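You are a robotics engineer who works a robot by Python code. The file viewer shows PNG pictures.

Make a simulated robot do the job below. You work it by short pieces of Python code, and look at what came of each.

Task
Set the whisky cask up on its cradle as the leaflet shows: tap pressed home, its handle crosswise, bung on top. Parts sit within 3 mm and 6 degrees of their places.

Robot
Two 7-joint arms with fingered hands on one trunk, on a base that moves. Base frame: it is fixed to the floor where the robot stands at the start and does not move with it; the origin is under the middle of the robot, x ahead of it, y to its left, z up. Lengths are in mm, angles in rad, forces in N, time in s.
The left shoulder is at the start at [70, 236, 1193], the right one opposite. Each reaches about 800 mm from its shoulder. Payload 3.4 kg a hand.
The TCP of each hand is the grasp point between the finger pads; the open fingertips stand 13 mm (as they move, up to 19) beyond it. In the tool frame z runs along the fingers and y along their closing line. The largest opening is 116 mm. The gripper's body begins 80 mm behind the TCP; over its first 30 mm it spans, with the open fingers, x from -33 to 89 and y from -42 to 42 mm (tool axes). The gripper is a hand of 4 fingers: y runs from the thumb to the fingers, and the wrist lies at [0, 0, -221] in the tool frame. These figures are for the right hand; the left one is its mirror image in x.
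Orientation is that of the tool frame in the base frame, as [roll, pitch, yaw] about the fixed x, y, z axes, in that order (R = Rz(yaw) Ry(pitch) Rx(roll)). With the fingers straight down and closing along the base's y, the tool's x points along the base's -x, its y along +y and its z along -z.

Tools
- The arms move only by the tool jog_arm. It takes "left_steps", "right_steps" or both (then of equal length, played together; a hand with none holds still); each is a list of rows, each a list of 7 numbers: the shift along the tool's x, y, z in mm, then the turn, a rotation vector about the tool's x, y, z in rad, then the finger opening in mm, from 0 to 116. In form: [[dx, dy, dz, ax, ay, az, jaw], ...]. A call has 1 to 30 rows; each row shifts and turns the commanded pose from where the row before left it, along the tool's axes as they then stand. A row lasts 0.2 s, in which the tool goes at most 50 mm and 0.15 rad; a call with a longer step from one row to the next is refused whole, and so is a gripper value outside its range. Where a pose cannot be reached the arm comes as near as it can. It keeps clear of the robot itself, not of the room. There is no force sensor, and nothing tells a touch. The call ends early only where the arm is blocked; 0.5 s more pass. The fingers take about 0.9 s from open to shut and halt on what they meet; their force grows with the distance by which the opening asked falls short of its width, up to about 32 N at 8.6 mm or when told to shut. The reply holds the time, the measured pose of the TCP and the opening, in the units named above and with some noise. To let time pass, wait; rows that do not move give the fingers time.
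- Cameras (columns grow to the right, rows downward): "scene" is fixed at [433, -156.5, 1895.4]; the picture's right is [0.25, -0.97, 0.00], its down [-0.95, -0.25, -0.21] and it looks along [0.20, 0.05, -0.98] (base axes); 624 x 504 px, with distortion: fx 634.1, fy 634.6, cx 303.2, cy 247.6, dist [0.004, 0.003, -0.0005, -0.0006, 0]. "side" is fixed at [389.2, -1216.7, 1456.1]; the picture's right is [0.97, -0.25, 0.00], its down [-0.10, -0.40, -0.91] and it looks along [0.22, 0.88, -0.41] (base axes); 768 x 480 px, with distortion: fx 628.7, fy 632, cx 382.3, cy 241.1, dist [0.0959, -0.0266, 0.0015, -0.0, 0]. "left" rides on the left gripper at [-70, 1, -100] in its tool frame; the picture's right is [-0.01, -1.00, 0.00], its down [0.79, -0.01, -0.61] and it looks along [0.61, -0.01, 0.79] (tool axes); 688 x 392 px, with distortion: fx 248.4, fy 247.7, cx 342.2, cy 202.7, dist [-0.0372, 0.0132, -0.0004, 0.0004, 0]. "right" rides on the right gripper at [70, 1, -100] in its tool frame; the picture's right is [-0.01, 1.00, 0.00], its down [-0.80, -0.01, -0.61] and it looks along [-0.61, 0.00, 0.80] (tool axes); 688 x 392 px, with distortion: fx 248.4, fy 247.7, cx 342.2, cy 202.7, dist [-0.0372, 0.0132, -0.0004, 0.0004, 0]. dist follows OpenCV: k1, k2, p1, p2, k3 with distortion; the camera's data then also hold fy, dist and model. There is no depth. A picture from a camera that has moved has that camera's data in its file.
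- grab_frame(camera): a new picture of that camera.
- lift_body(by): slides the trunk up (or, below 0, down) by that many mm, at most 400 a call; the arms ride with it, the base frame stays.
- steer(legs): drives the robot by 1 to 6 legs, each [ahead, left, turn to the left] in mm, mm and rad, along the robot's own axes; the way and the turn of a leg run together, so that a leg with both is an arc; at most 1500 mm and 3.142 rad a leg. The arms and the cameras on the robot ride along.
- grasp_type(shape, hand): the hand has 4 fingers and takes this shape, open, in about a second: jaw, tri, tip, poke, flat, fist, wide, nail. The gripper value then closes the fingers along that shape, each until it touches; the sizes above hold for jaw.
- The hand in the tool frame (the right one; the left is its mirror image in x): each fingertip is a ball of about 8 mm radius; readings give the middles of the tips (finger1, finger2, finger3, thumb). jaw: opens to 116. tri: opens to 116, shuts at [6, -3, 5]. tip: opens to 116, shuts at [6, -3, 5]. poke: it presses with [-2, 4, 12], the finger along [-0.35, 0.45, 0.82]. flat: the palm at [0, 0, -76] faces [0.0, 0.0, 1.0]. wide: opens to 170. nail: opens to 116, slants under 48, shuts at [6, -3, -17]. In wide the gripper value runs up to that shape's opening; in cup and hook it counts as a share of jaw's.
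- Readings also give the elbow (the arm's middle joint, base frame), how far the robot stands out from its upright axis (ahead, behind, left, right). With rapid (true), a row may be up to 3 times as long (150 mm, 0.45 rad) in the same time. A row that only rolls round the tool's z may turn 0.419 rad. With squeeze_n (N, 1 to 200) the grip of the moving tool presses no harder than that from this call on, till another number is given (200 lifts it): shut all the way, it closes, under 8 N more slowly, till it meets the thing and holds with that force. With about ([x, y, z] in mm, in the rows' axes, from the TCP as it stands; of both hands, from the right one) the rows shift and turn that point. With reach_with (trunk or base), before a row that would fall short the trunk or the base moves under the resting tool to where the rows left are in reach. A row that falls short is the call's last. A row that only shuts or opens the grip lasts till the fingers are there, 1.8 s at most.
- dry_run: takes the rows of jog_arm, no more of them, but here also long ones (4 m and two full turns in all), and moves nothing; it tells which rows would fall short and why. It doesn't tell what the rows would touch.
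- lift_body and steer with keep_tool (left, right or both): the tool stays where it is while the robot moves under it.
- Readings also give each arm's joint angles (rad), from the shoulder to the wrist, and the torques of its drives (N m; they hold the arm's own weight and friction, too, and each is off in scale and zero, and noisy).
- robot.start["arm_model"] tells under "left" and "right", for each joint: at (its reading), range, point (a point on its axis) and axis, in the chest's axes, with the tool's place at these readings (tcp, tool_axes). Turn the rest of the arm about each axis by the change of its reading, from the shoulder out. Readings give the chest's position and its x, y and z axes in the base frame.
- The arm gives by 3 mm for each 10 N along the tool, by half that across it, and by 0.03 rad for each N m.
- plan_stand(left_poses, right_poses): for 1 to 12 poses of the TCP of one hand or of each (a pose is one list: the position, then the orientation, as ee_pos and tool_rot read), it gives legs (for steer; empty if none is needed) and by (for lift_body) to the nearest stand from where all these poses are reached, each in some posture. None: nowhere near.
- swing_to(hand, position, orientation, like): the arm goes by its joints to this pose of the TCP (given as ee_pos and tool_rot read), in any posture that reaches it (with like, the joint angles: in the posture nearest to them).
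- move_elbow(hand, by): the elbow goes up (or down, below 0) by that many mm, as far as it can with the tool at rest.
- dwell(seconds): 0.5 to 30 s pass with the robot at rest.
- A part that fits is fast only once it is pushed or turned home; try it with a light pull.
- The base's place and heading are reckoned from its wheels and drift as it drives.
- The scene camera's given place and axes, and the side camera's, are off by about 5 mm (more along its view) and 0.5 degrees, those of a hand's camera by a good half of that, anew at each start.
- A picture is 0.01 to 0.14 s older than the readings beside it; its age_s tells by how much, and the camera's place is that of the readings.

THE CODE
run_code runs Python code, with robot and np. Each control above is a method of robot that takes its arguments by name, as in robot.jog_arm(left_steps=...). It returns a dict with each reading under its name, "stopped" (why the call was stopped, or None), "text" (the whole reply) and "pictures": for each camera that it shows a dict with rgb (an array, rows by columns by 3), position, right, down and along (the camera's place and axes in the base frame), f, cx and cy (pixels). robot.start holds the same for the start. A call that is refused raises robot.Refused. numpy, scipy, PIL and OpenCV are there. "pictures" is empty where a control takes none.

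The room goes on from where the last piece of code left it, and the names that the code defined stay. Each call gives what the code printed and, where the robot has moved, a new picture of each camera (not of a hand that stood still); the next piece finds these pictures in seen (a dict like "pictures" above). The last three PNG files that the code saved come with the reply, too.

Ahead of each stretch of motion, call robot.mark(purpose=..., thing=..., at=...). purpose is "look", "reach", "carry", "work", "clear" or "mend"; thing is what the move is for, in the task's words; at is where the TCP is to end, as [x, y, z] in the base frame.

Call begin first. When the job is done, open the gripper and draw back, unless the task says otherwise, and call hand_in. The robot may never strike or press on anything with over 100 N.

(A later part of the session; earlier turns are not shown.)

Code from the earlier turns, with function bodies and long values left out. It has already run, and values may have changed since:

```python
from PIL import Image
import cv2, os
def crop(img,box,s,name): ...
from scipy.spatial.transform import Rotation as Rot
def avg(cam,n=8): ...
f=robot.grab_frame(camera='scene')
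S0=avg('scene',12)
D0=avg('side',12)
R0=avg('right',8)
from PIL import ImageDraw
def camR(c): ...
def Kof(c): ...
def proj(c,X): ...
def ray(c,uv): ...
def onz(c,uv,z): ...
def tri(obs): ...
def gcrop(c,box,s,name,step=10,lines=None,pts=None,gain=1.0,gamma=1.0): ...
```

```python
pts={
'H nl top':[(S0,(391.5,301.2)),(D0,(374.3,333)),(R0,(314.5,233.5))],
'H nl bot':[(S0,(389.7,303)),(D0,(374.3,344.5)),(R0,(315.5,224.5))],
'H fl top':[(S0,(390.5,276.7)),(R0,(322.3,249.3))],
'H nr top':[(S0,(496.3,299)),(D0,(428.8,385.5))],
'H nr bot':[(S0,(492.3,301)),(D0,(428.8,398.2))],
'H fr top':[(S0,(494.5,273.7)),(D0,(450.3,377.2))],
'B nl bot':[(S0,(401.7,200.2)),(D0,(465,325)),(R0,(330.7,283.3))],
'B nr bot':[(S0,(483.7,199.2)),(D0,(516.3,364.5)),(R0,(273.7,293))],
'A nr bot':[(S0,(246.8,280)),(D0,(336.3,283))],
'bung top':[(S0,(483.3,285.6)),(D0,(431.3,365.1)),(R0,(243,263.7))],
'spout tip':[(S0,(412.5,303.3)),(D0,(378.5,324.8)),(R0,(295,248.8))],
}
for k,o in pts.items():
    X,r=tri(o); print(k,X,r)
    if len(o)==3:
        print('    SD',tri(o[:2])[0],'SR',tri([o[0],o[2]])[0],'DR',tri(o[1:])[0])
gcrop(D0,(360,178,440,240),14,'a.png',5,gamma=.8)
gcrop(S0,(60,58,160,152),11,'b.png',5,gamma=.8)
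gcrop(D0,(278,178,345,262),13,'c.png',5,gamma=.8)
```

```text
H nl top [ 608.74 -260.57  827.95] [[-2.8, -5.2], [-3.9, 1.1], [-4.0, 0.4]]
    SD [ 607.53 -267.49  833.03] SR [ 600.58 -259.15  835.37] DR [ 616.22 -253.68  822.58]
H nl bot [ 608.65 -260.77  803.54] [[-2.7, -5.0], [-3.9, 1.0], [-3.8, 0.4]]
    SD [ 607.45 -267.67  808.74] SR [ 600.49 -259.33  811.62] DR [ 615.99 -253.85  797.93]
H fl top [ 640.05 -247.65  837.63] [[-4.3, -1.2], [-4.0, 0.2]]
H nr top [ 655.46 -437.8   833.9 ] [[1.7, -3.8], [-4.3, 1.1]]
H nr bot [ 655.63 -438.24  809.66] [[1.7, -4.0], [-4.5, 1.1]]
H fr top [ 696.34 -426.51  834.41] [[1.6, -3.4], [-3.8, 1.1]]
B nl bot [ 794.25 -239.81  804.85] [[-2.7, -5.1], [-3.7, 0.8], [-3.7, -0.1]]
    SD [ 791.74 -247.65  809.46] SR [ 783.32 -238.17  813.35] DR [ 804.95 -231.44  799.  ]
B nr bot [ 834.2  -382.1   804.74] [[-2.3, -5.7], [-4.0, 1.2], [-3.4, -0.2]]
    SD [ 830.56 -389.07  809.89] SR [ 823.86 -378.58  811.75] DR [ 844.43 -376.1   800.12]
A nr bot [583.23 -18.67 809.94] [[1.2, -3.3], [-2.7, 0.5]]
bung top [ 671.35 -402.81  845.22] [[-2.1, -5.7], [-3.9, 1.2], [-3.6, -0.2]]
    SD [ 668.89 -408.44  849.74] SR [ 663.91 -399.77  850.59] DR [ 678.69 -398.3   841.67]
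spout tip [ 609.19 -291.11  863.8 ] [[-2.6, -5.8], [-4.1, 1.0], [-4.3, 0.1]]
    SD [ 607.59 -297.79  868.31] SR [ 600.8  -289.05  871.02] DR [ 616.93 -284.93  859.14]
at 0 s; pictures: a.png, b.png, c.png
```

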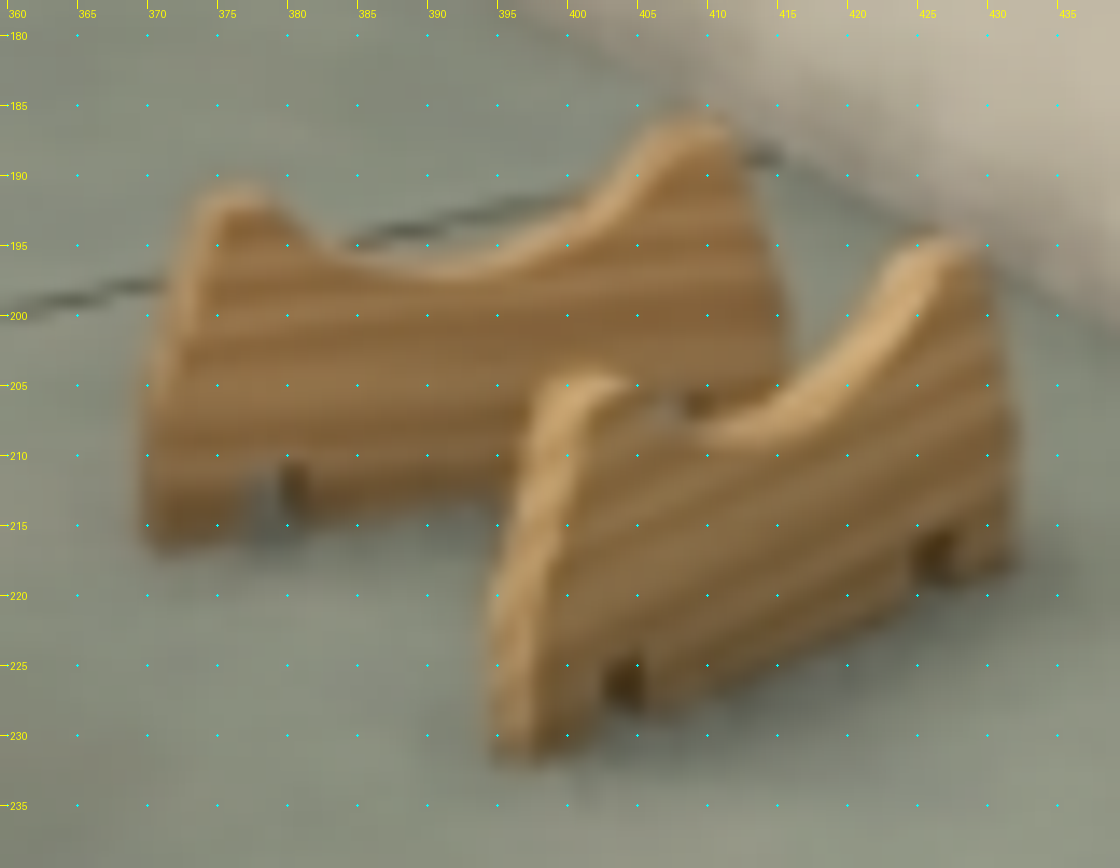

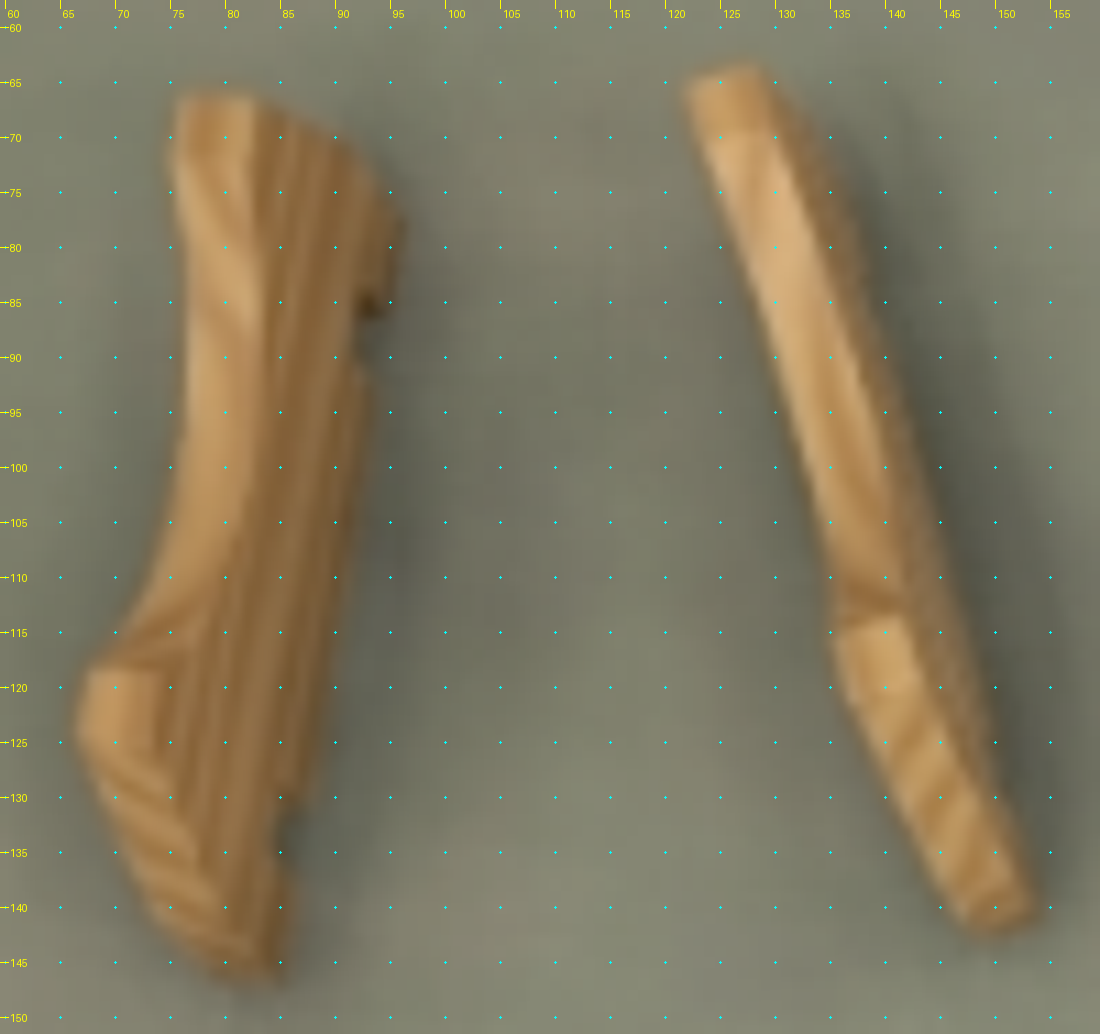

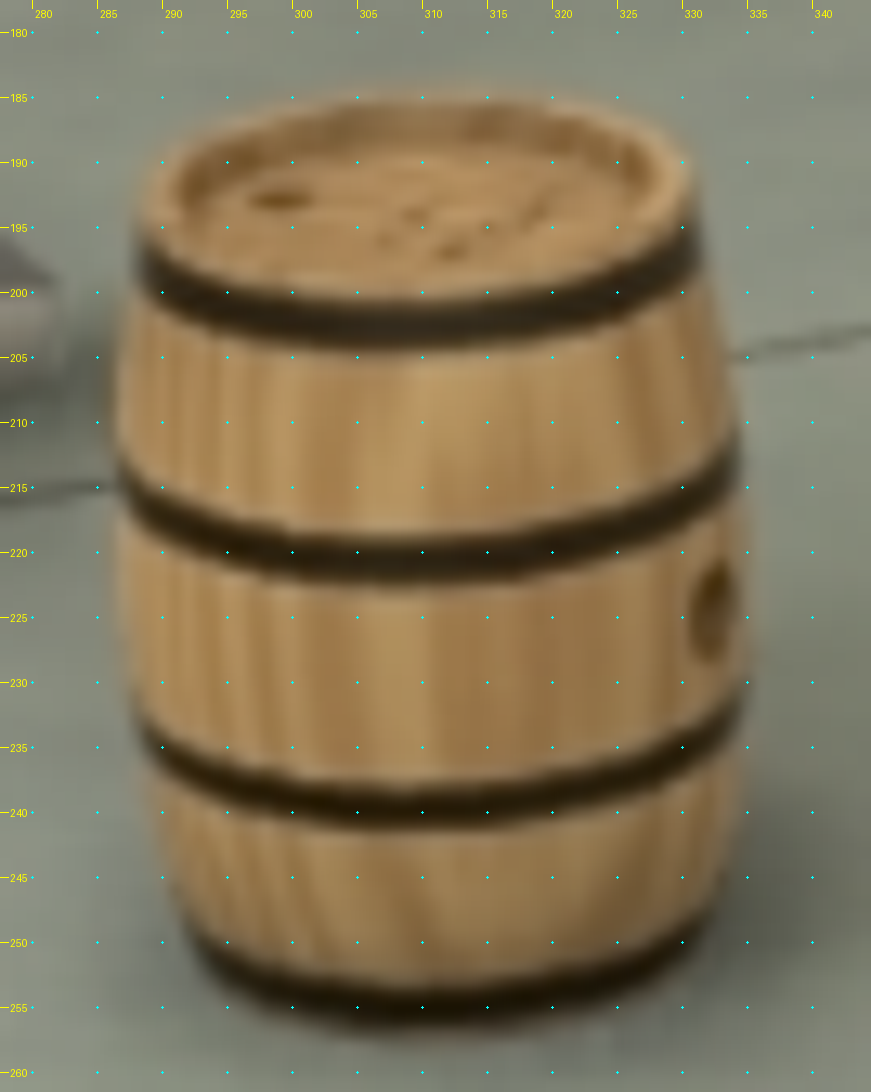

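```python
pts={
'tap hole':[(S0,(102.3,260.7)),(D0,(299.2,193))],
'top ctr':[(S0,(117.3,248.8)),(D0,(309.5,192))],
'S1 near bot':[(S0,(85.3,147)),(D0,(371,217))],
'S1 near top':[(S0,(73.3,125)),(D0,(375,192.7))],
'S1 far top':[(S0,(82.5,66.5)),(D0,(411,187))],
'S2 near bot':[(S0,(154,141.5)),(D0,(397.5,232.3))],
'S2 far top':[(S0,(128.5,63.5)),(D0,(429.3,195.5))],
'S2 near top':[(S0,(142.7,120)),(D0,(401,206.5))],
}
for k,o in pts.items():
    X,r=tri(o); print(k,X,r)
zt=809
print('S1 bottom',onz(S0,[(85.3,147),(96.3,78)],zt), onz(S0,[(95,86.3),(93.7,93),(87.5,130),(86.5,137)],zt))
print('rail A',onz(S0,[(242,194.5),(242,209.6),(242,216.5),(242,253.5),(242,261.5),(242,279),(238.5,230),(245.6,230)],zt+28))
print('cask top',onz(S0,[(84.3,250),(149.5,247),(117,217.8),(117,280)],zt+150))
print('table edge',onz(S0,[(150,354),(620,344)],zt))
print('leaflet',onz(S0,[(250,142),(479,136)],zt))
def toolR(rot): return Rot.from_euler('xyz',rot).as_matrix()
st=robot.start
tips=[]
for h in ['left','right']:
    R=toolR(st[h+'_tool_rot']); tips+= [np.array(st[h+'_ee_pos'])+R@np.array(t) for t in st[h+'_fingertips']]
tips=np.array(tips); print(tips)
gcrop(S0,(60,330,400,490),4,'a.png',10,pts=tips)
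gcrop(D0,(170,150,270,260),9,'b.png',10,pts=tips)
```

```text
tap hole [537.2  183.86 949.51] [[1.2, -3.2], [-2.2, 0.3]]
top ctr [559.34 165.18 956.54] [[1.2, -3.0], [-2.1, 0.3]]
S1 near bot [743.45 329.48 810.55] [[1.1, -2.8], [-1.9, 0.5]]
S1 near top [756.23 331.58 878.5 ] [[1.0, -2.6], [-1.7, 0.4]]
S1 far top [863.18 351.3  878.38] [[0.9, -2.4], [-1.5, 0.5]]
S2 near bot [785.54 212.63 809.83] [[1.2, -3.0], [-2.2, 0.6]]
S2 far top [890.28 275.73 877.69] [[1.2, -2.9], [-1.9, 0.7]]
S2 near top [796.48 220.35 876.55] [[1.2, -3.1], [-2.1, 0.6]]
S1 bottom [[738.3  330.41 809.  ]
 [871.95 353.91 809.  ]] [[855.55 350.99 809.  ]
 [842.26 349.08 809.  ]
 [770.41 337.   809.  ]
 [757.1  334.44 809.  ]]
rail A [[716.1   26.89 837.  ]
 [689.96  19.54 837.  ]
 [678.11  16.21 837.  ]
 [615.47  -1.41 837.  ]
 [602.12  -5.16 837.  ]
 [573.19 -13.3  837.  ]
 [653.56  15.54 837.  ]
 [656.63   3.75 837.  ]]
cask top [[539.85 212.11 959.  ]
 [568.97 118.5  959.  ]
 [599.96 180.03 959.  ]
 [508.69 150.29 959.  ]]
table edge [[ 414.38  106.22  809.  ]
 [ 630.67 -660.4   809.  ]]
leaflet [[ 822.7    44.5   809.  ]
 [ 938.56 -355.74  809.  ]]
[[ 410.36  192.01 1108.06]
 [ 372.46  192.59 1107.46]
 [ 371.94   60.29 1107.94]
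 [ 410.04   60.21 1108.14]
 [ 339.   -136.93 1048.54]
 [ 376.5  -137.27 1048.74]
 [ 377.1  -268.37 1048.16]
 [ 339.11 -268.63 1047.76]]
at 0 s; pictures: a.png, b.png
```

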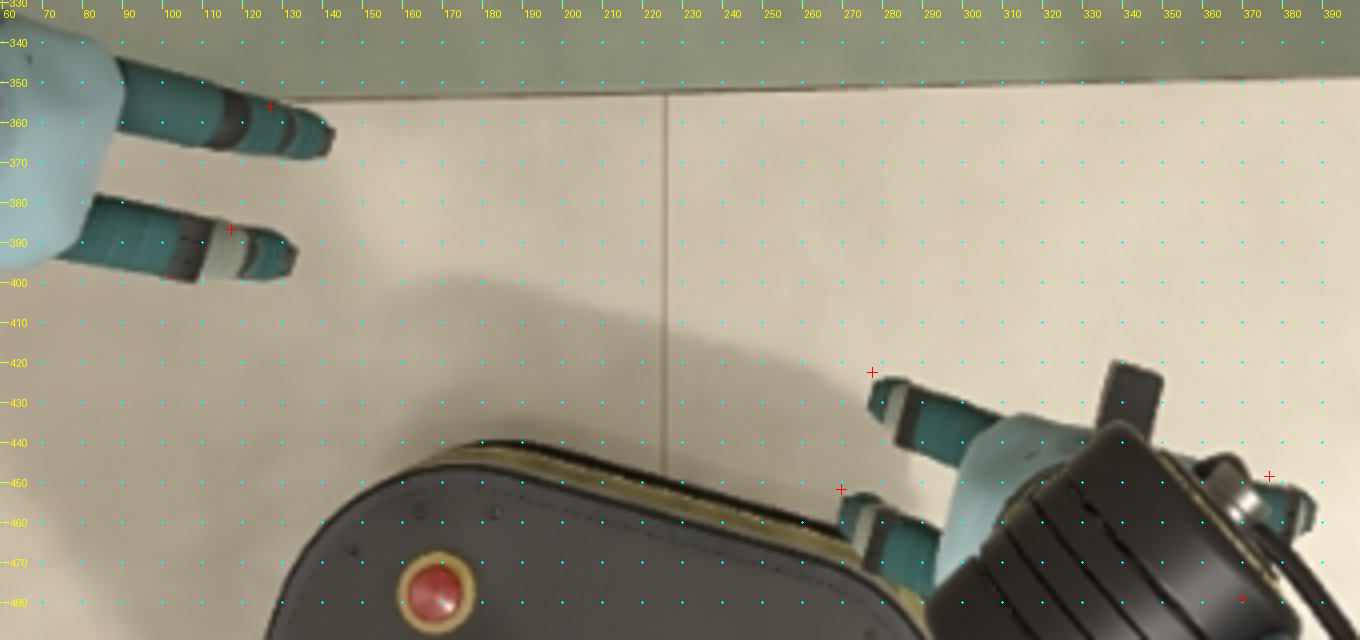

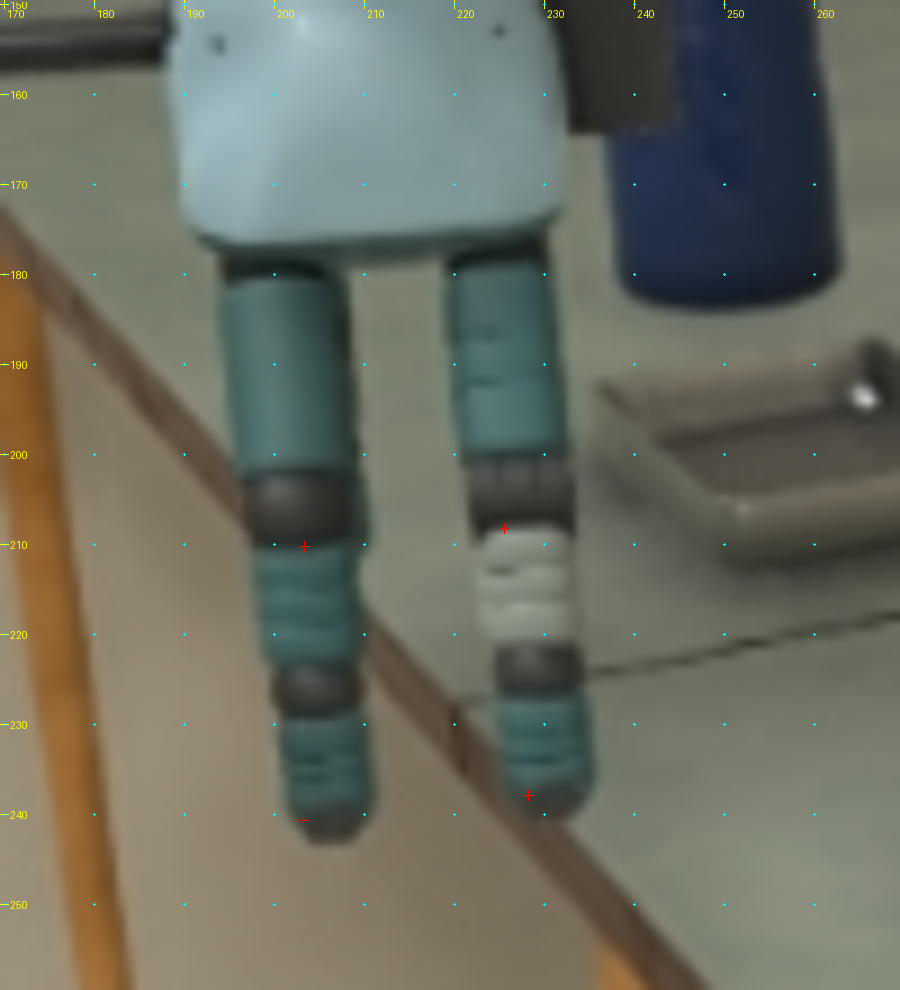

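```python
L0=avg('left',6)
print('button',tri([(S0,(168.5,477.5)),(L0,(343,116.5))]))
print('base front',onz(S0,[(190,446),(265,466)],200),onz(L0,[(330,93),(410,93),(320,120),(428,120)],200))
def ony(c,uv,y):
    d=ray(c,uv); t=(y-c['position'][1])/d[:,1]; return c['position']+d*t[:,None]
print('chest',ony(D0,[(88,170),(62,221),(0,226),(80,100)],-80))
print('column',ony(D0,[(8,252),(60,470)],-50))
print('legs',onz(D0,[(258,447),(271,469)],0), onz(R0,[(264,121),(287,114),(476,55),(506,46)],0))
TH=np.radians(15.7); U=np.array([np.cos(TH),np.sin(TH),0]); V=np.array([-np.sin(TH),np.cos(TH),0]); Z=np.array([0,0,1.])
TB=np.array([U,V,Z]).T
def tb(X): return np.array(X)@TB
def bt(X): return np.array(X)@TB.T
print('legs t',tb(onz(D0,[(258,447),(271,469)],0)), tb(onz(R0,[(264,121),(287,114),(476,55),(506,46)],0)))
for k,p in dict(railA=(645,7,809),railB=(815,-316,809),S1=(805,342,809),S2=(840,248,809),cask=(559,165,809),tap=(635,-290,868),bung=(669,-408,850)).items(): print(k,tb(p))
AM=robot.start['arm_model']
def fk(h,q,full=False):
    m=AM[h]; R=np.eye(3); t=np.zeros(3); ax=[];pt=[]
    for i in range(7):
        a=np.array(m['axis'][i]); a=a/np.linalg.norm(a); p=np.array(m['point'][i])
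        ax.append(R@a); pt.append(R@p+t)
        Ri=Rot.from_rotvec(a*(q[i]-m['at'][i])).as_matrix()
        t=R@(p-Ri@p)+t; R=R@Ri
    P=R@np.array(m['tcp'])+t; Rt=R@np.array(m['tool_axes']).T
    return (P,Rt,np.array(ax),np.array(pt)) if full else (P,Rt)
print(fk('left',st['left_joint angles']),fk('right',st['right_joint angles']))
print(robot.dry_run(right_steps=[[0,0,0,0,0,-1.3,116],[0,0,0,0,0,-1.57,116]])['text'])
print(robot.dry_run(right_steps=[[0,0,0,0,0,1.8,116],[0,0,0,0,0,1.57,116]])['text'])
gcrop(D0,(0,0,300,480),2.5,'a.png',20)
```

```text
button (array([113.26, 121.63, 151.34]), [[0.7, -0.5], [-0.3, 0.4]])
base front [[ 207.59   84.48  200.  ]
 [ 208.73 -114.33  200.  ]] [[ 221.48  171.95  200.  ]
 [ 225.05 -137.28  200.  ]
 [ 115.64  215.05  200.  ]
 [ 120.68 -229.7   200.  ]]
chest [[ 159.58  -80.   1116.82]
 [ 103.13  -80.   1028.98]
 [  10.1   -80.   1029.21]
 [ 169.61  -80.   1234.07]]
column [[  1.39 -50.   968.13]
 [ -5.42 -50.   471.64]]
legs [[393.87 444.86   0.  ]
 [426.56 338.45   0.  ]] [[ 681.78 -569.01    0.  ]
 [ 650.6  -456.24    0.  ]
 [ 415.18  344.33    0.  ]
 [ 383.32  455.57    0.  ]]
legs t [[499.55 321.68   0.  ]
 [502.23 210.39   0.  ]] [[ 502.37 -732.27    0.  ]
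 [ 502.87 -615.27    0.  ]
 [ 492.87  219.13    0.  ]
 [ 492.3   334.84    0.  ]]
railA [ 622.83 -167.8   809.  ]
railB [ 699.08 -524.75  809.  ]
S1 [867.51 111.41 809.  ]
S2 [875.77  11.44 809.  ]
cask [582.79   7.58 809.  ]
tap [ 532.84 -451.01  868.  ]
bung [ 533.64 -573.81  850.  ]
(array([386.34, 127.39, -77.35]), array([[-1.  , -0.  ,  0.01],
       [-0.  ,  1.  ,  0.  ],
       [-0.01,  0.  , -1.  ]])) (array([ 353.53, -201.24, -136.76]), array([[-1.  , -0.  ,  0.01],
       [-0.  ,  1.  ,  0.  ],
       [-0.01,  0.  , -1.  ]]))
right hand would fall short: row 2 (row 2: joint 1, 7 at its end (1 is at the shoulder); short by 1.0 mm and 0.279 rad; another posture of the arm reaches the last pose; with reach_with the robot looks for a place from which the rows are in reach)
right fingertips at the last pose, as now bent (base frame): [[358.0, -270.0, 1050.0], [321.0, -260.0, 1050.0], [356.0, -133.0, 1050.0], [393.0, -143.0, 1050.0]]
every row is in reach
right fingertips at the last pose, as now bent (base frame): [[361.0, -270.0, 1050.0], [324.0, -262.0, 1050.0], [353.0, -133.0, 1050.0], [390.0, -142.0, 1050.0]]
at 0 s; pictures: scene, side, a.png
```

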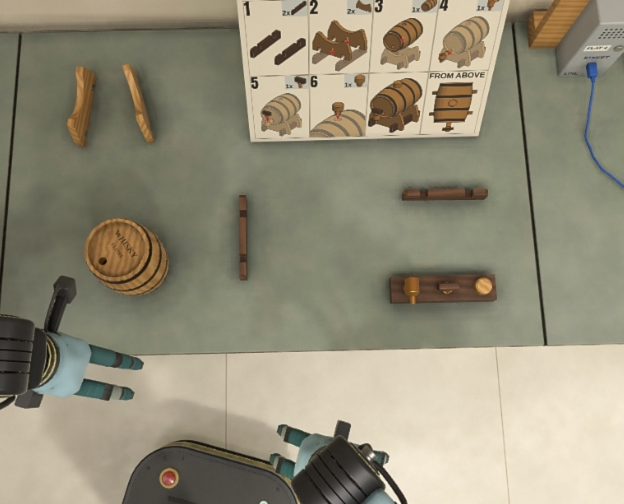

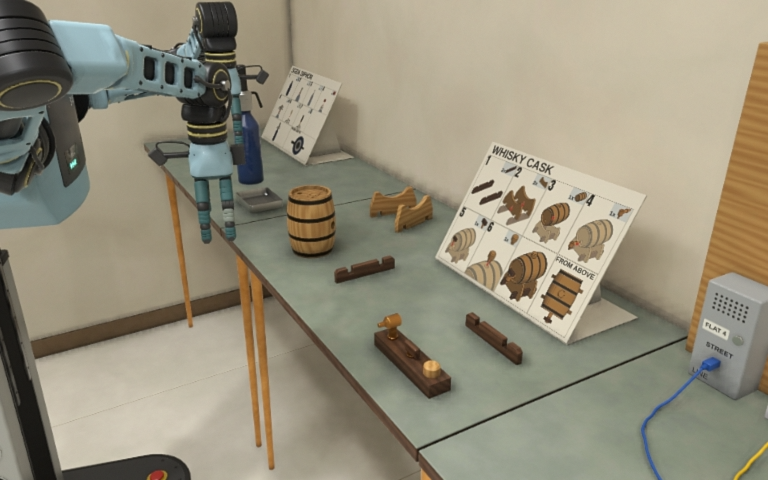

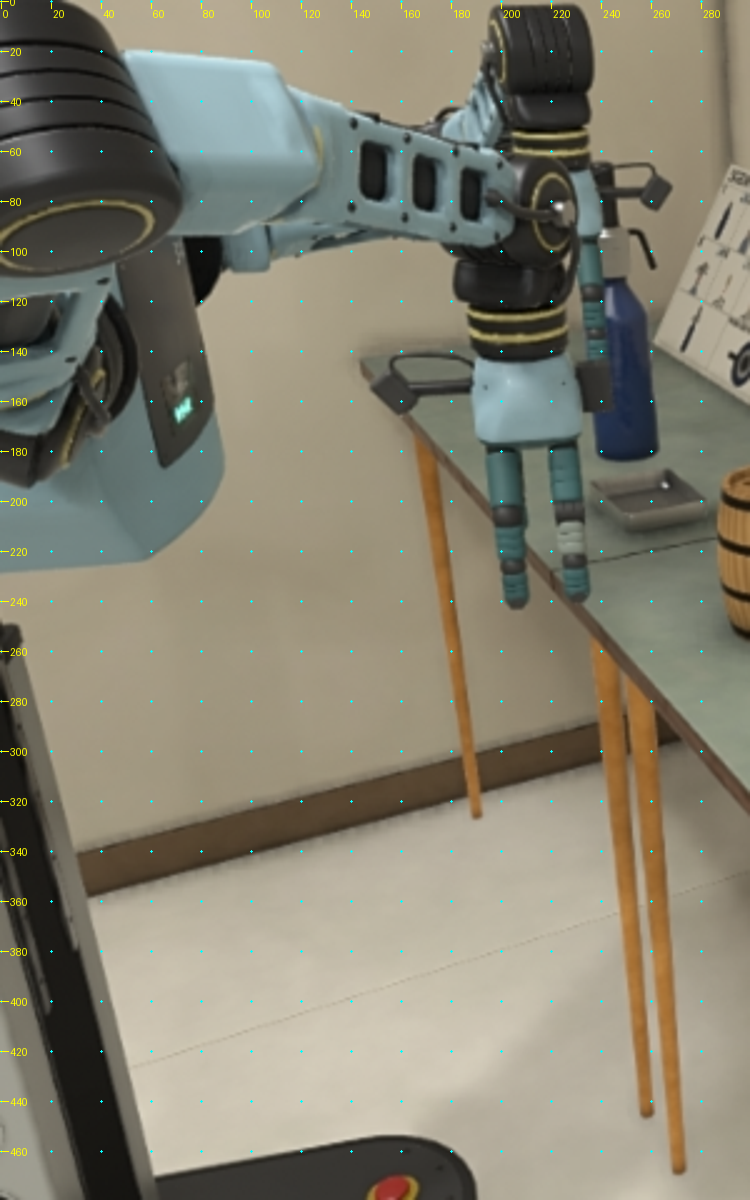

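```python
def ik(h,P,R,q0,it=150,elb=None):
    q=np.array(q0,float); rg=np.array(AM[h]['range']); mid=rg.mean(1); half=(rg[:,1]-rg[:,0])/2
    for i in range(it):
        p,r,ax,pt=fk(h,q,True)
        e=np.r_[(P-p)/300,Rot.from_matrix(R@r.T).as_rotvec()]
        J=np.vstack([np.cross(ax,p-pt).T/300,ax.T])
        Ji=J.T@np.linalg.inv(J@J.T+1e-3*np.eye(6))
        s=(q-mid)/half
        g=-0.15*s**5/half if i<it-15 else 0*s
        dq=Ji@e+(np.eye(7)-np.linalg.pinv(J)@J)@g
        dq*=min(1,0.25/(np.abs(dq).max()+1e-9))
        q=np.clip(q+dq,rg[:,0],rg[:,1])
    p,r,ax,pt=fk(h,q,True)
    return q,np.linalg.norm(P-p),np.linalg.norm(Rot.from_matrix(R@r.T).as_rotvec()),np.min(np.minimum(q-rg[:,0],rg[:,1]-q)),pt
def az(d): d=np.radians(d); return np.array([np.cos(d),np.sin(d),0])
def mk(z,x):
    z=np.array(z,float); z/=np.linalg.norm(z); x=np.array(x,float); x=x-z*(x@z); x/=np.linalg.norm(x); return np.array([x,np.cross(z,x),z]).T
def tilt(a,t): return az(a)*np.sin(np.radians(t))-Z*np.cos(np.radians(t))
seqR=[('railB',(699,-525,826),mk(-Z,az(90))),('railP',(623,-254,826),mk(-Z,az(0))),('tap',(533,-451,868),mk(-Z,az(0))),('tapPre',(470,-211,892),mk(az(0),Z)),('tapIn',(520,-211,892),mk(az(0),Z)),
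('hdl',(533,-512,850),mk(tilt(0,40),az(0))),('hdlP',(520,-211,920),mk(tilt(0,40),az(0))),('bung',(533,-574,845),mk(-Z,az(0))),('bungP',(623,-211,990),mk(-Z,az(0)))]
def seqL(t): return [('S2',(876,11,835),mk(tilt(15,t),az(195))),('S2P',(662,-211,849),mk(tilt(-90,t),az(90))),('S1',(868,111,835),mk(tilt(-6,t),az(174))),('S1P',(584,-211,849),mk(tilt(-90,t),az(90))),
('cask',(583,8,920),mk(-Z,az(124))),('caskP',(590,-211,921),mk(az(0),-Z)),('caskUp',(590,-211,1000),mk(az(0),-Z)),('caskBack',(520,-211,921),mk(az(0),-Z)),('hold',(630,-211,921),mk(-Z,az(180)))]
def test(stand,zc=1193,t=25,hd=0):
    Rb=Rot.from_euler('z',hd,degrees=True).as_matrix()
    for h,seq in (('right',seqR),('left',seqL(t))):
        q=np.array(st[h+'_joint angles']); Pp,Rp=fk(h,q)
        for n,P,R in seq:
            P=Rb.T@(np.array(P)-np.array([stand[0],stand[1],zc])); R=Rb.T@R
            rv=Rot.from_matrix(R@Rp.T).as_rotvec()
            for s in (.25,.5,.75): q=ik(h,Pp+(P-Pp)*s,Rot.from_rotvec(rv*s).as_matrix()@Rp,q,20)[0]
            q,ep,er,mg,pt=ik(h,P,R,q,80); Pp,Rp=P,R
            print(h[0],n.ljust(9),q,'err %.0f %.2f mg %.2f'%(ep,er,mg),'elb',pt[3].round(),'wr',pt[5].round())
test((200,-200))
```

```text
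r railB     [-1.15  2.5   0.42  1.49  2.14 -0.76  0.41] err 15 0.03 mg 0.00 elb [ 284. -390.   69.] wr [ 503. -325. -134.]
r railP     [-1.15  2.57  0.87  1.81  1.68 -0.9   2.94] err 143 0.33 mg 0.00 elb [ 295. -366.   82.] wr [ 457. -149.  -58.]
r tap       [-0.87  2.18  0.39  2.31  1.48 -0.9   2.72] err 0 0.00 mg 0.20 elb [ 210. -455.   87.] wr [ 333. -251. -104.]
r tapPre    [-1.   -0.06 -0.72  1.93 -2.67 -0.78 -2.58] err 0 0.00 mg 0.16 elb [-149. -200. -166.] wr [  49.  -11. -301.]
r tapIn     [-0.65  0.12 -0.88  1.93 -2.12 -0.88 -2.95] err 0 0.00 mg 0.05 elb [ -83. -245. -230.] wr [  99.  -11. -301.]
r hdl       [-0.82  0.14  0.33  2.51 -2.76  1.06 -1.65] err 15 0.03 mg 0.00 elb [-111. -282. -204.] wr [ 191. -315. -182.]
r hdlP      [ 1.75  0.07 -2.06  2.37 -2.29  1.63  0.85] err 0 0.00 mg 0.14 elb [ 340. -229.   35.] wr [ 178.  -11. -103.]
r bung      [ 1.36  1.6  -1.8   2.15 -1.82  1.2  -0.97] err 0 0.00 mg 0.36 elb [  86. -510.  -11.] wr [ 333. -374. -127.]
r bungP     [ 1.76  0.34 -1.72  1.72 -1.4   1.46 -0.22] err 0 0.00 mg 0.55 elb [ 330. -300.   48.] wr [423. -11.  18.]
l S2        [ 1.3   0.38 -1.62  0.91 -2.04  1.01 -0.62] err 0 0.00 mg 0.79 elb [321. 313. -72.] wr [ 586.  187. -157.]
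l S2P       [ 1.25  0.49 -1.61  1.58 -1.64  1.   -2.1 ] err 0 0.00 mg 0.89 elb [309. 339. -81.] wr [ 462.   83. -143.]
l S1        [ 1.24  0.66 -1.51  0.96 -1.81  0.88 -1.31] err 0 0.00 mg 0.93 elb [288. 382. -74.] wr [ 575.  321. -157.]
l S1P       [ 1.19  0.6  -1.62  1.91 -1.84  1.01 -1.84] err 0 0.00 mg 0.60 elb [291. 368. -90.] wr [ 384.   83. -143.]
l cask      [ 1.47  1.08 -1.64  2.17 -1.7   1.47 -1.45] err 0 0.00 mg 0.34 elb [221. 464. -17.] wr [383. 208. -52.]
l caskP     [ 1.56 -0.4  -2.56  1.91 -2.69  2.01  1.19] err 28 0.11 mg 0.00 elb [313. 115. -25.] wr [ 181.   -5. -272.]
l caskUp    [ 1.92 -0.4  -2.37  2.13 -2.48  2.01  1.23] err 18 0.08 mg 0.00 elb [304. 111.  64.] wr [ 181.   -9. -188.]
l caskBack  [ 1.45 -0.4  -2.56  1.98 -2.54  2.01  1.34] err 87 0.35 mg 0.00 elb [309. 115. -52.] wr [ 132.    6. -275.]
l hold      [ 1.66  0.23 -1.82  1.61 -1.49  1.34 -0.21] err 0 0.00 mg 0.63 elb [339. 272.  17.] wr [430. -11. -51.]
at 0 s; pictures: none, as the robot has not moved
```

```python
rng=np.random.default_rng(0)
def best(h,P,R,stand,zc=1193,hd=0,seeds=None):
    Rb=Rot.from_euler('z',hd,degrees=True).as_matrix()
    P=Rb.T@(np.array(P)-np.array([stand[0],stand[1],zc])); R=Rb.T@R
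    out=[]
    for s in seeds or [[1.3,.6,-1.5,1.8,-1.6,1.2,0],[.3,.5,-.8,1.9,-1.5,1.2,1.5],[.3,.5,-.8,1.9,-2,1.2,-1.5]]:
        q,ep,er,mg,pt=ik(h,P,R,s,50)
        out.append((ep+300*er>2,-mg,q,ep,er,pt))
    out.sort(key=lambda o:(o[0],o[1]+o[3]/100)); o=out[0]
    return '%s err %.0f %.2f mg %.2f elb %s wr %s'%(o[2],o[3],o[4],-o[1],o[5][3].round(),o[5][5].round())
print('stand1')
for n,P,R in seqR[:2]: print('r',n,best('right',P,R,(230,-200)))
for n,P,R in seqL(20)[:4]: print('l',n,best('left',P,R,(230,-200)))
b=az(-56)
ph2=[('right','caskG45',(583,8,915),mk(tilt(124,45),b+Z)),('right','caskP45',(593,-211,921),mk(tilt(0,45),Z)),
('left','caskG0',(583,8,920),mk(-Z,az(124))),('left','caskP0',(590,-211,921),mk(az(0),-Z)),
('left','caskG25',(583,8,920),mk(tilt(124,25),az(124))),('left','caskP25',(590,-211,921),mk(tilt(0,65),-Z)),
('left','hold',(630,-211,921),mk(tilt(0,25),az(180)))]+[('right',)+s for s in seqR[2:]]
for stand in [(130,-200),(70,-200)]:
    print(stand)
    for h,n,P,R in ph2: print(h[0],n.ljust(8),best(h,P,R,stand))
```

```text
stand1
r railB [ 1.26  1.07 -1.62  1.64 -1.75  1.26 -2.55] err 0 0.00 mg 0.45 elb [ 215. -463.  -49.] wr [ 469. -325. -146.]
r railP [ 1.33  0.48 -1.77  1.82 -1.86  1.33 -0.18] err 0 0.00 mg 0.68 elb [ 314. -337.  -66.] wr [ 393.  -54. -146.]
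l S2 [ 1.33  0.46 -1.67  1.04 -1.96  1.08 -0.59] err 0 0.00 mg 0.86 elb [317. 333. -63.] wr [ 573.  191. -150.]
l S2P [ 1.27  0.48 -1.64  1.69 -1.74  1.08 -1.94] err 0 0.00 mg 0.82 elb [311. 338. -77.] wr [ 432.   65. -136.]
l S1 [ 1.27  0.73 -1.55  1.08 -1.79  0.97 -1.26] err 0 0.00 mg 1.01 elb [280. 397. -66.] wr [ 563.  319. -150.]
l S1P [ 1.26  0.57 -1.71  2.   -1.9   1.06 -1.67] err 0 0.00 mg 0.51 elb [301. 359. -77.] wr [ 354.   65. -136.]
(130, -200)
r caskG45  [ 1.3  -0.13 -1.49  1.01 -1.5   1.09 -0.14] err 0 0.00 mg 0.27 elb [ 325. -171.  -69.] wr [476.  93. -90.]
r caskP45  [ 1.62  0.3  -2.    2.06 -2.5   1.44  0.42] err 0 0.00 mg 0.37 elb [ 337. -290.    3.] wr [ 306.  -11. -115.]
l caskG0   [ 1.48  0.92 -1.62  1.87 -1.66  1.47 -1.6 ] err 0 0.00 mg 0.54 elb [254. 437. -18.] wr [453. 208. -52.]
l caskP0   [ 1.58 -0.31 -2.55  1.79 -2.86  1.94  1.06] err 0 0.00 mg 0.00 elb [323. 139. -20.] wr [ 239.  -11. -272.]
l caskG25  [ 1.64  0.54 -1.89  1.53 -1.5   1.73 -1.58] err 0 0.00 mg 0.28 elb [315. 355.   8.] wr [505. 130. -72.]
l caskP25  [-0.17 -0.12 -0.81  2.   -0.95 -1.08  2.32] err 0 0.00 mg 0.28 elb [  42.  183. -269.] wr [ 259.  -11. -178.]
l hold     [ 1.57  0.26 -1.79  1.69 -2.05  1.32 -0.03] err 0 0.00 mg 0.66 elb [339. 279.  -6.] wr [406. -11. -71.]
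r tap      [ 1.32  1.14 -1.62  2.04 -1.8   1.37 -0.64] err 0 0.00 mg 0.47 elb [ 204. -472.  -37.] wr [ 403. -251. -104.]
r tapPre   [-0.8  -0.12 -0.68  1.92 -2.47 -0.64 -2.72] err 0 0.00 mg 0.28 elb [-111. -186. -203.] wr [ 119.  -11. -301.]
r tapIn    [-0.7  -0.22 -0.59  1.87 -2.46 -0.52 -2.73] err 0 0.00 mg 0.18 elb [ -84. -160. -217.] wr [ 169.  -11. -301.]
r hdl      [-0.68  1.18  0.07  2.37 -2.83  0.9  -0.6 ] err 0 0.00 mg 0.03 elb [  24. -489.  -98.] wr [ 261. -312. -173.]
r hdlP     [ 1.57  0.28 -1.95  2.23 -2.43  1.59  0.5 ] err 0 0.00 mg 0.28 elb [ 337. -286.   -9.] wr [ 248.  -11. -103.]
r bung     [ 0.59  1.33 -0.87  1.89 -1.85  1.38 -1.06] err 0 0.00 mg 0.62 elb [ 131. -496.  -62.] wr [ 403. -374. -127.]
r bungP    [ 1.68  0.24 -1.66  1.38 -1.45  1.53 -0.44] err 0 0.00 mg 0.48 elb [ 338. -273.   28.] wr [493. -11.  18.]
(70, -200)
r caskG45  [ 1.35 -0.4  -1.42  0.3  -1.35  1.19 -0.56] err 30 0.04 mg 0.00 elb [ 303. -103.  -48.] wr [549.  71. -93.]
r caskP45  [ 1.58  0.31 -1.94  1.86 -2.49  1.32  0.25] err 0 0.00 mg 0.37 elb [ 336. -295.   -8.] wr [ 366.  -11. -115.]
l caskG0   [ 1.49  0.77 -1.62  1.57 -1.63  1.46 -1.74] err 0 0.00 mg 0.54 elb [283. 406. -18.] wr [513. 208. -52.]
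l caskP0   [ 1.61 -0.28 -2.57  1.65 -2.86  1.75  1.05] err 3 0.02 mg 0.00 elb [326. 145. -12.] wr [ 297.  -16. -269.]
l caskG25  [ 1.6   0.38 -1.87  1.16 -1.52  1.75 -1.79] err 0 0.00 mg 0.26 elb [331. 312.  -1.] wr [565. 130. -72.]
l caskP25  [ 0.05 -0.12 -0.74  1.84 -0.81 -1.09  2.34] err 0 0.00 mg 0.28 elb [ 103.  184. -267.] wr [ 319.  -11. -178.]
l hold     [ 1.42  0.2  -1.61  1.42 -2.13  1.35 -0.28] err 0 0.00 mg 0.60 elb [338. 264. -41.] wr [466. -11. -71.]
r tap      [ 1.35  0.98 -1.62  1.77 -1.74  1.37 -0.76] err 0 0.00 mg 0.64 elb [ 239. -447.  -39.] wr [ 463. -251. -104.]
r tapPre   [-0.68 -0.24 -0.58  1.86 -2.46 -0.5  -2.74] err 0 0.00 mg 0.16 elb [ -77. -155. -219.] wr [ 179.  -11. -301.]
r tapIn    [-0.54 -0.33 -0.49  1.78 -2.44 -0.41 -2.76] err 0 0.00 mg 0.07 elb [ -41. -134. -231.] wr [ 229.  -11. -301.]
r hdl      [-0.18  1.15 -0.29  2.19 -2.71  0.95 -0.7 ] err 0 0.00 mg 0.15 elb [  73. -482. -123.] wr [ 321. -312. -173.]
r hdlP     [ 1.62  0.32 -1.95  2.07 -2.4   1.43  0.37] err 0 0.00 mg 0.44 elb [ 336. -295.    3.] wr [ 308.  -11. -103.]
r bung     [ 1.25  1.19 -1.57  1.63 -1.71  1.29 -1.11] err 0 0.00 mg 0.71 elb [ 190. -478.  -40.] wr [ 463. -374. -127.]
r bungP    [ 1.65  0.09 -1.64  0.99 -1.47  1.56 -0.67] err 0 0.00 mg 0.45 elb [ 342. -230.   19.] wr [553. -11.  18.]
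at 0 s; pictures: none, as the robot has not moved
```

```python
d=bt([230,-190,0]); th=TH
c_,s_=np.cos(th/2),np.sin(th/2); k=np.sin(th/2)/(th/2)
leg=[float((c_*d[0]+s_*d[1])/k),float((-s_*d[0]+c_*d[1])/k),float(th)]
print(d,leg)
robot.mark(purpose='reach',thing='second rail',at=[float(x) for x in bt([588,-392,1053])])
r=robot.steer(legs=[leg]); print(r['text'])
last=r
```

```text
[ 272.83 -120.67    0.  ] [254.59064961091718, -157.29774176963426, 0.27401669256310973]
t: 2.5
left_ee_pos: [614.8, 110.3, 1112.3]
left_tool_rot: [3.141, -0.003, -2.856]
left_grip_width: 116.0
left_shape: jaw
left_fingertips: [[-19.1, 65.7, 4.7], [18.8, 66.3, 5.3], [19.4, -66.0, 4.9], [-18.7, -66.1, 4.7]]
left_joint angles: [1.552, 0.668, -1.084, 1.977, -1.388, 2.011, -0.225]
left_joint torques: [12.21, 0.92, 5.6, -0.48, 0.16, 0.0, 0.14]
left_elbow: [452.7, 332.9, 1200.6]
right_ee_pos: [676.0, -214.3, 1052.3]
right_tool_rot: [3.139, -0.002, -2.856]
right_grip_width: 116.1
right_shape: jaw
right_fingertips: [[18.5, 65.6, 4.8], [-19.0, 65.2, 4.6], [-19.4, -65.9, 5.1], [18.6, -66.1, 5.5]]
right_joint angles: [-0.473, 2.258, 0.693, 2.26, 2.112, -1.276, -0.574]
right_joint torques: [7.81, 2.54, 5.11, -2.77, 0.1, -0.06, 0.04]
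right_elbow: [563.6, -492.2, 1349.1]
trunk travel left (down, up): [-700.0, 240.0]
robot x, y, heading: [273.9, -121.4, 0.285]
stands out: [488.0, 263.0, 456.0, 510.0]
chest position: [277.4, -121.9, 1192.8]
chest axes: [[0.9598, 0.2807, -0.0034], [-0.2807, 0.9598, 0.0007], [0.0034, 0.0002, 1.0]]
at 3 s; pictures: scene, right, left, side
```

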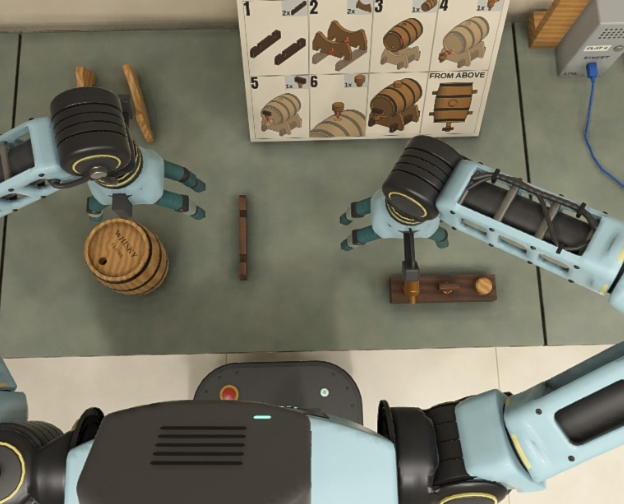

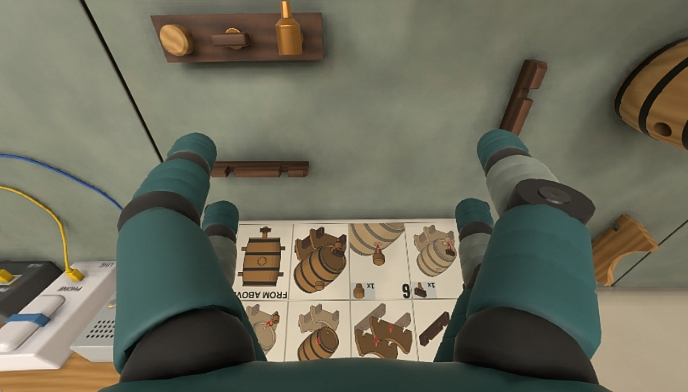

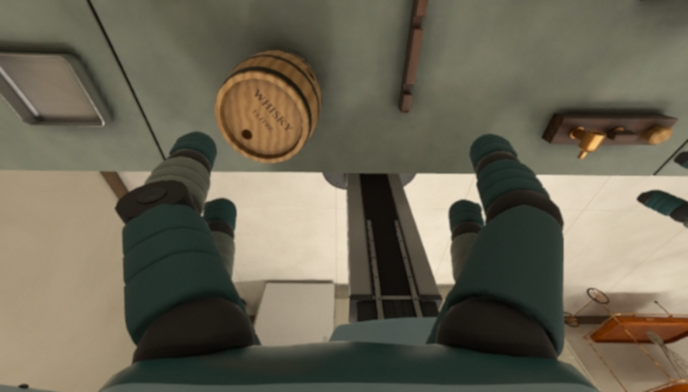

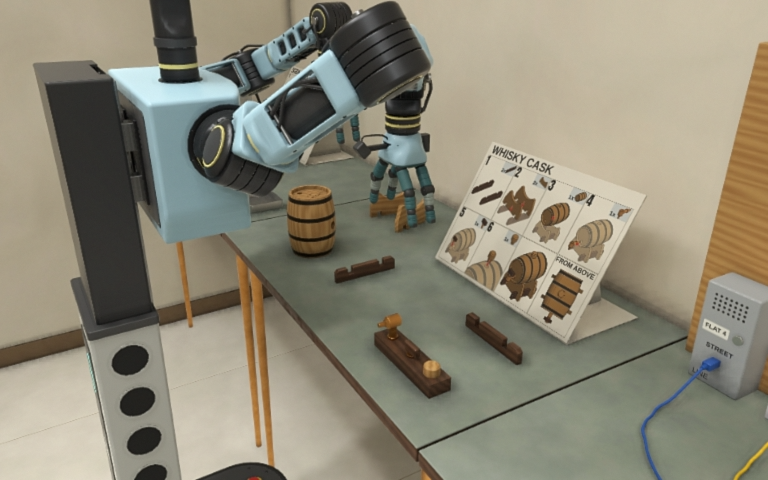

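```python
fs=[robot.grab_frame(camera='right')['pictures']['right'] for i in range(4)]
for p in fs: print(p['position'],p['along'].round(4).tolist())
S1=avg('scene',10); D1=avg('side',10); R1=avg('right',10); L1=avg('left',10)
print(R1['position'],L1['position'])
gcrop(R1,(140,0,340,190),6,'a.png',10,gamma=.75)
gcrop(R1,(230,210,470,370),5.5,'b.png',0)
gcrop(R1,(480,20,688,300),4.5,'c.png',10,gamma=.75)
```

```text
[ 608.1 -233.6 1152.8] [0.5812, 0.1666, -0.7966]
[ 608.1 -233.6 1152.8] [0.5812, 0.1666, -0.7966]
[ 608.1 -233.6 1152.8] [0.5812, 0.1666, -0.7966]
[ 608.1 -233.6 1152.8] [0.5812, 0.1666, -0.7966]
[ 608.1 -233.6 1152.8] [ 682.3  131.2 1212.4]
at 3 s; pictures: a.png, b.png, c.png
```

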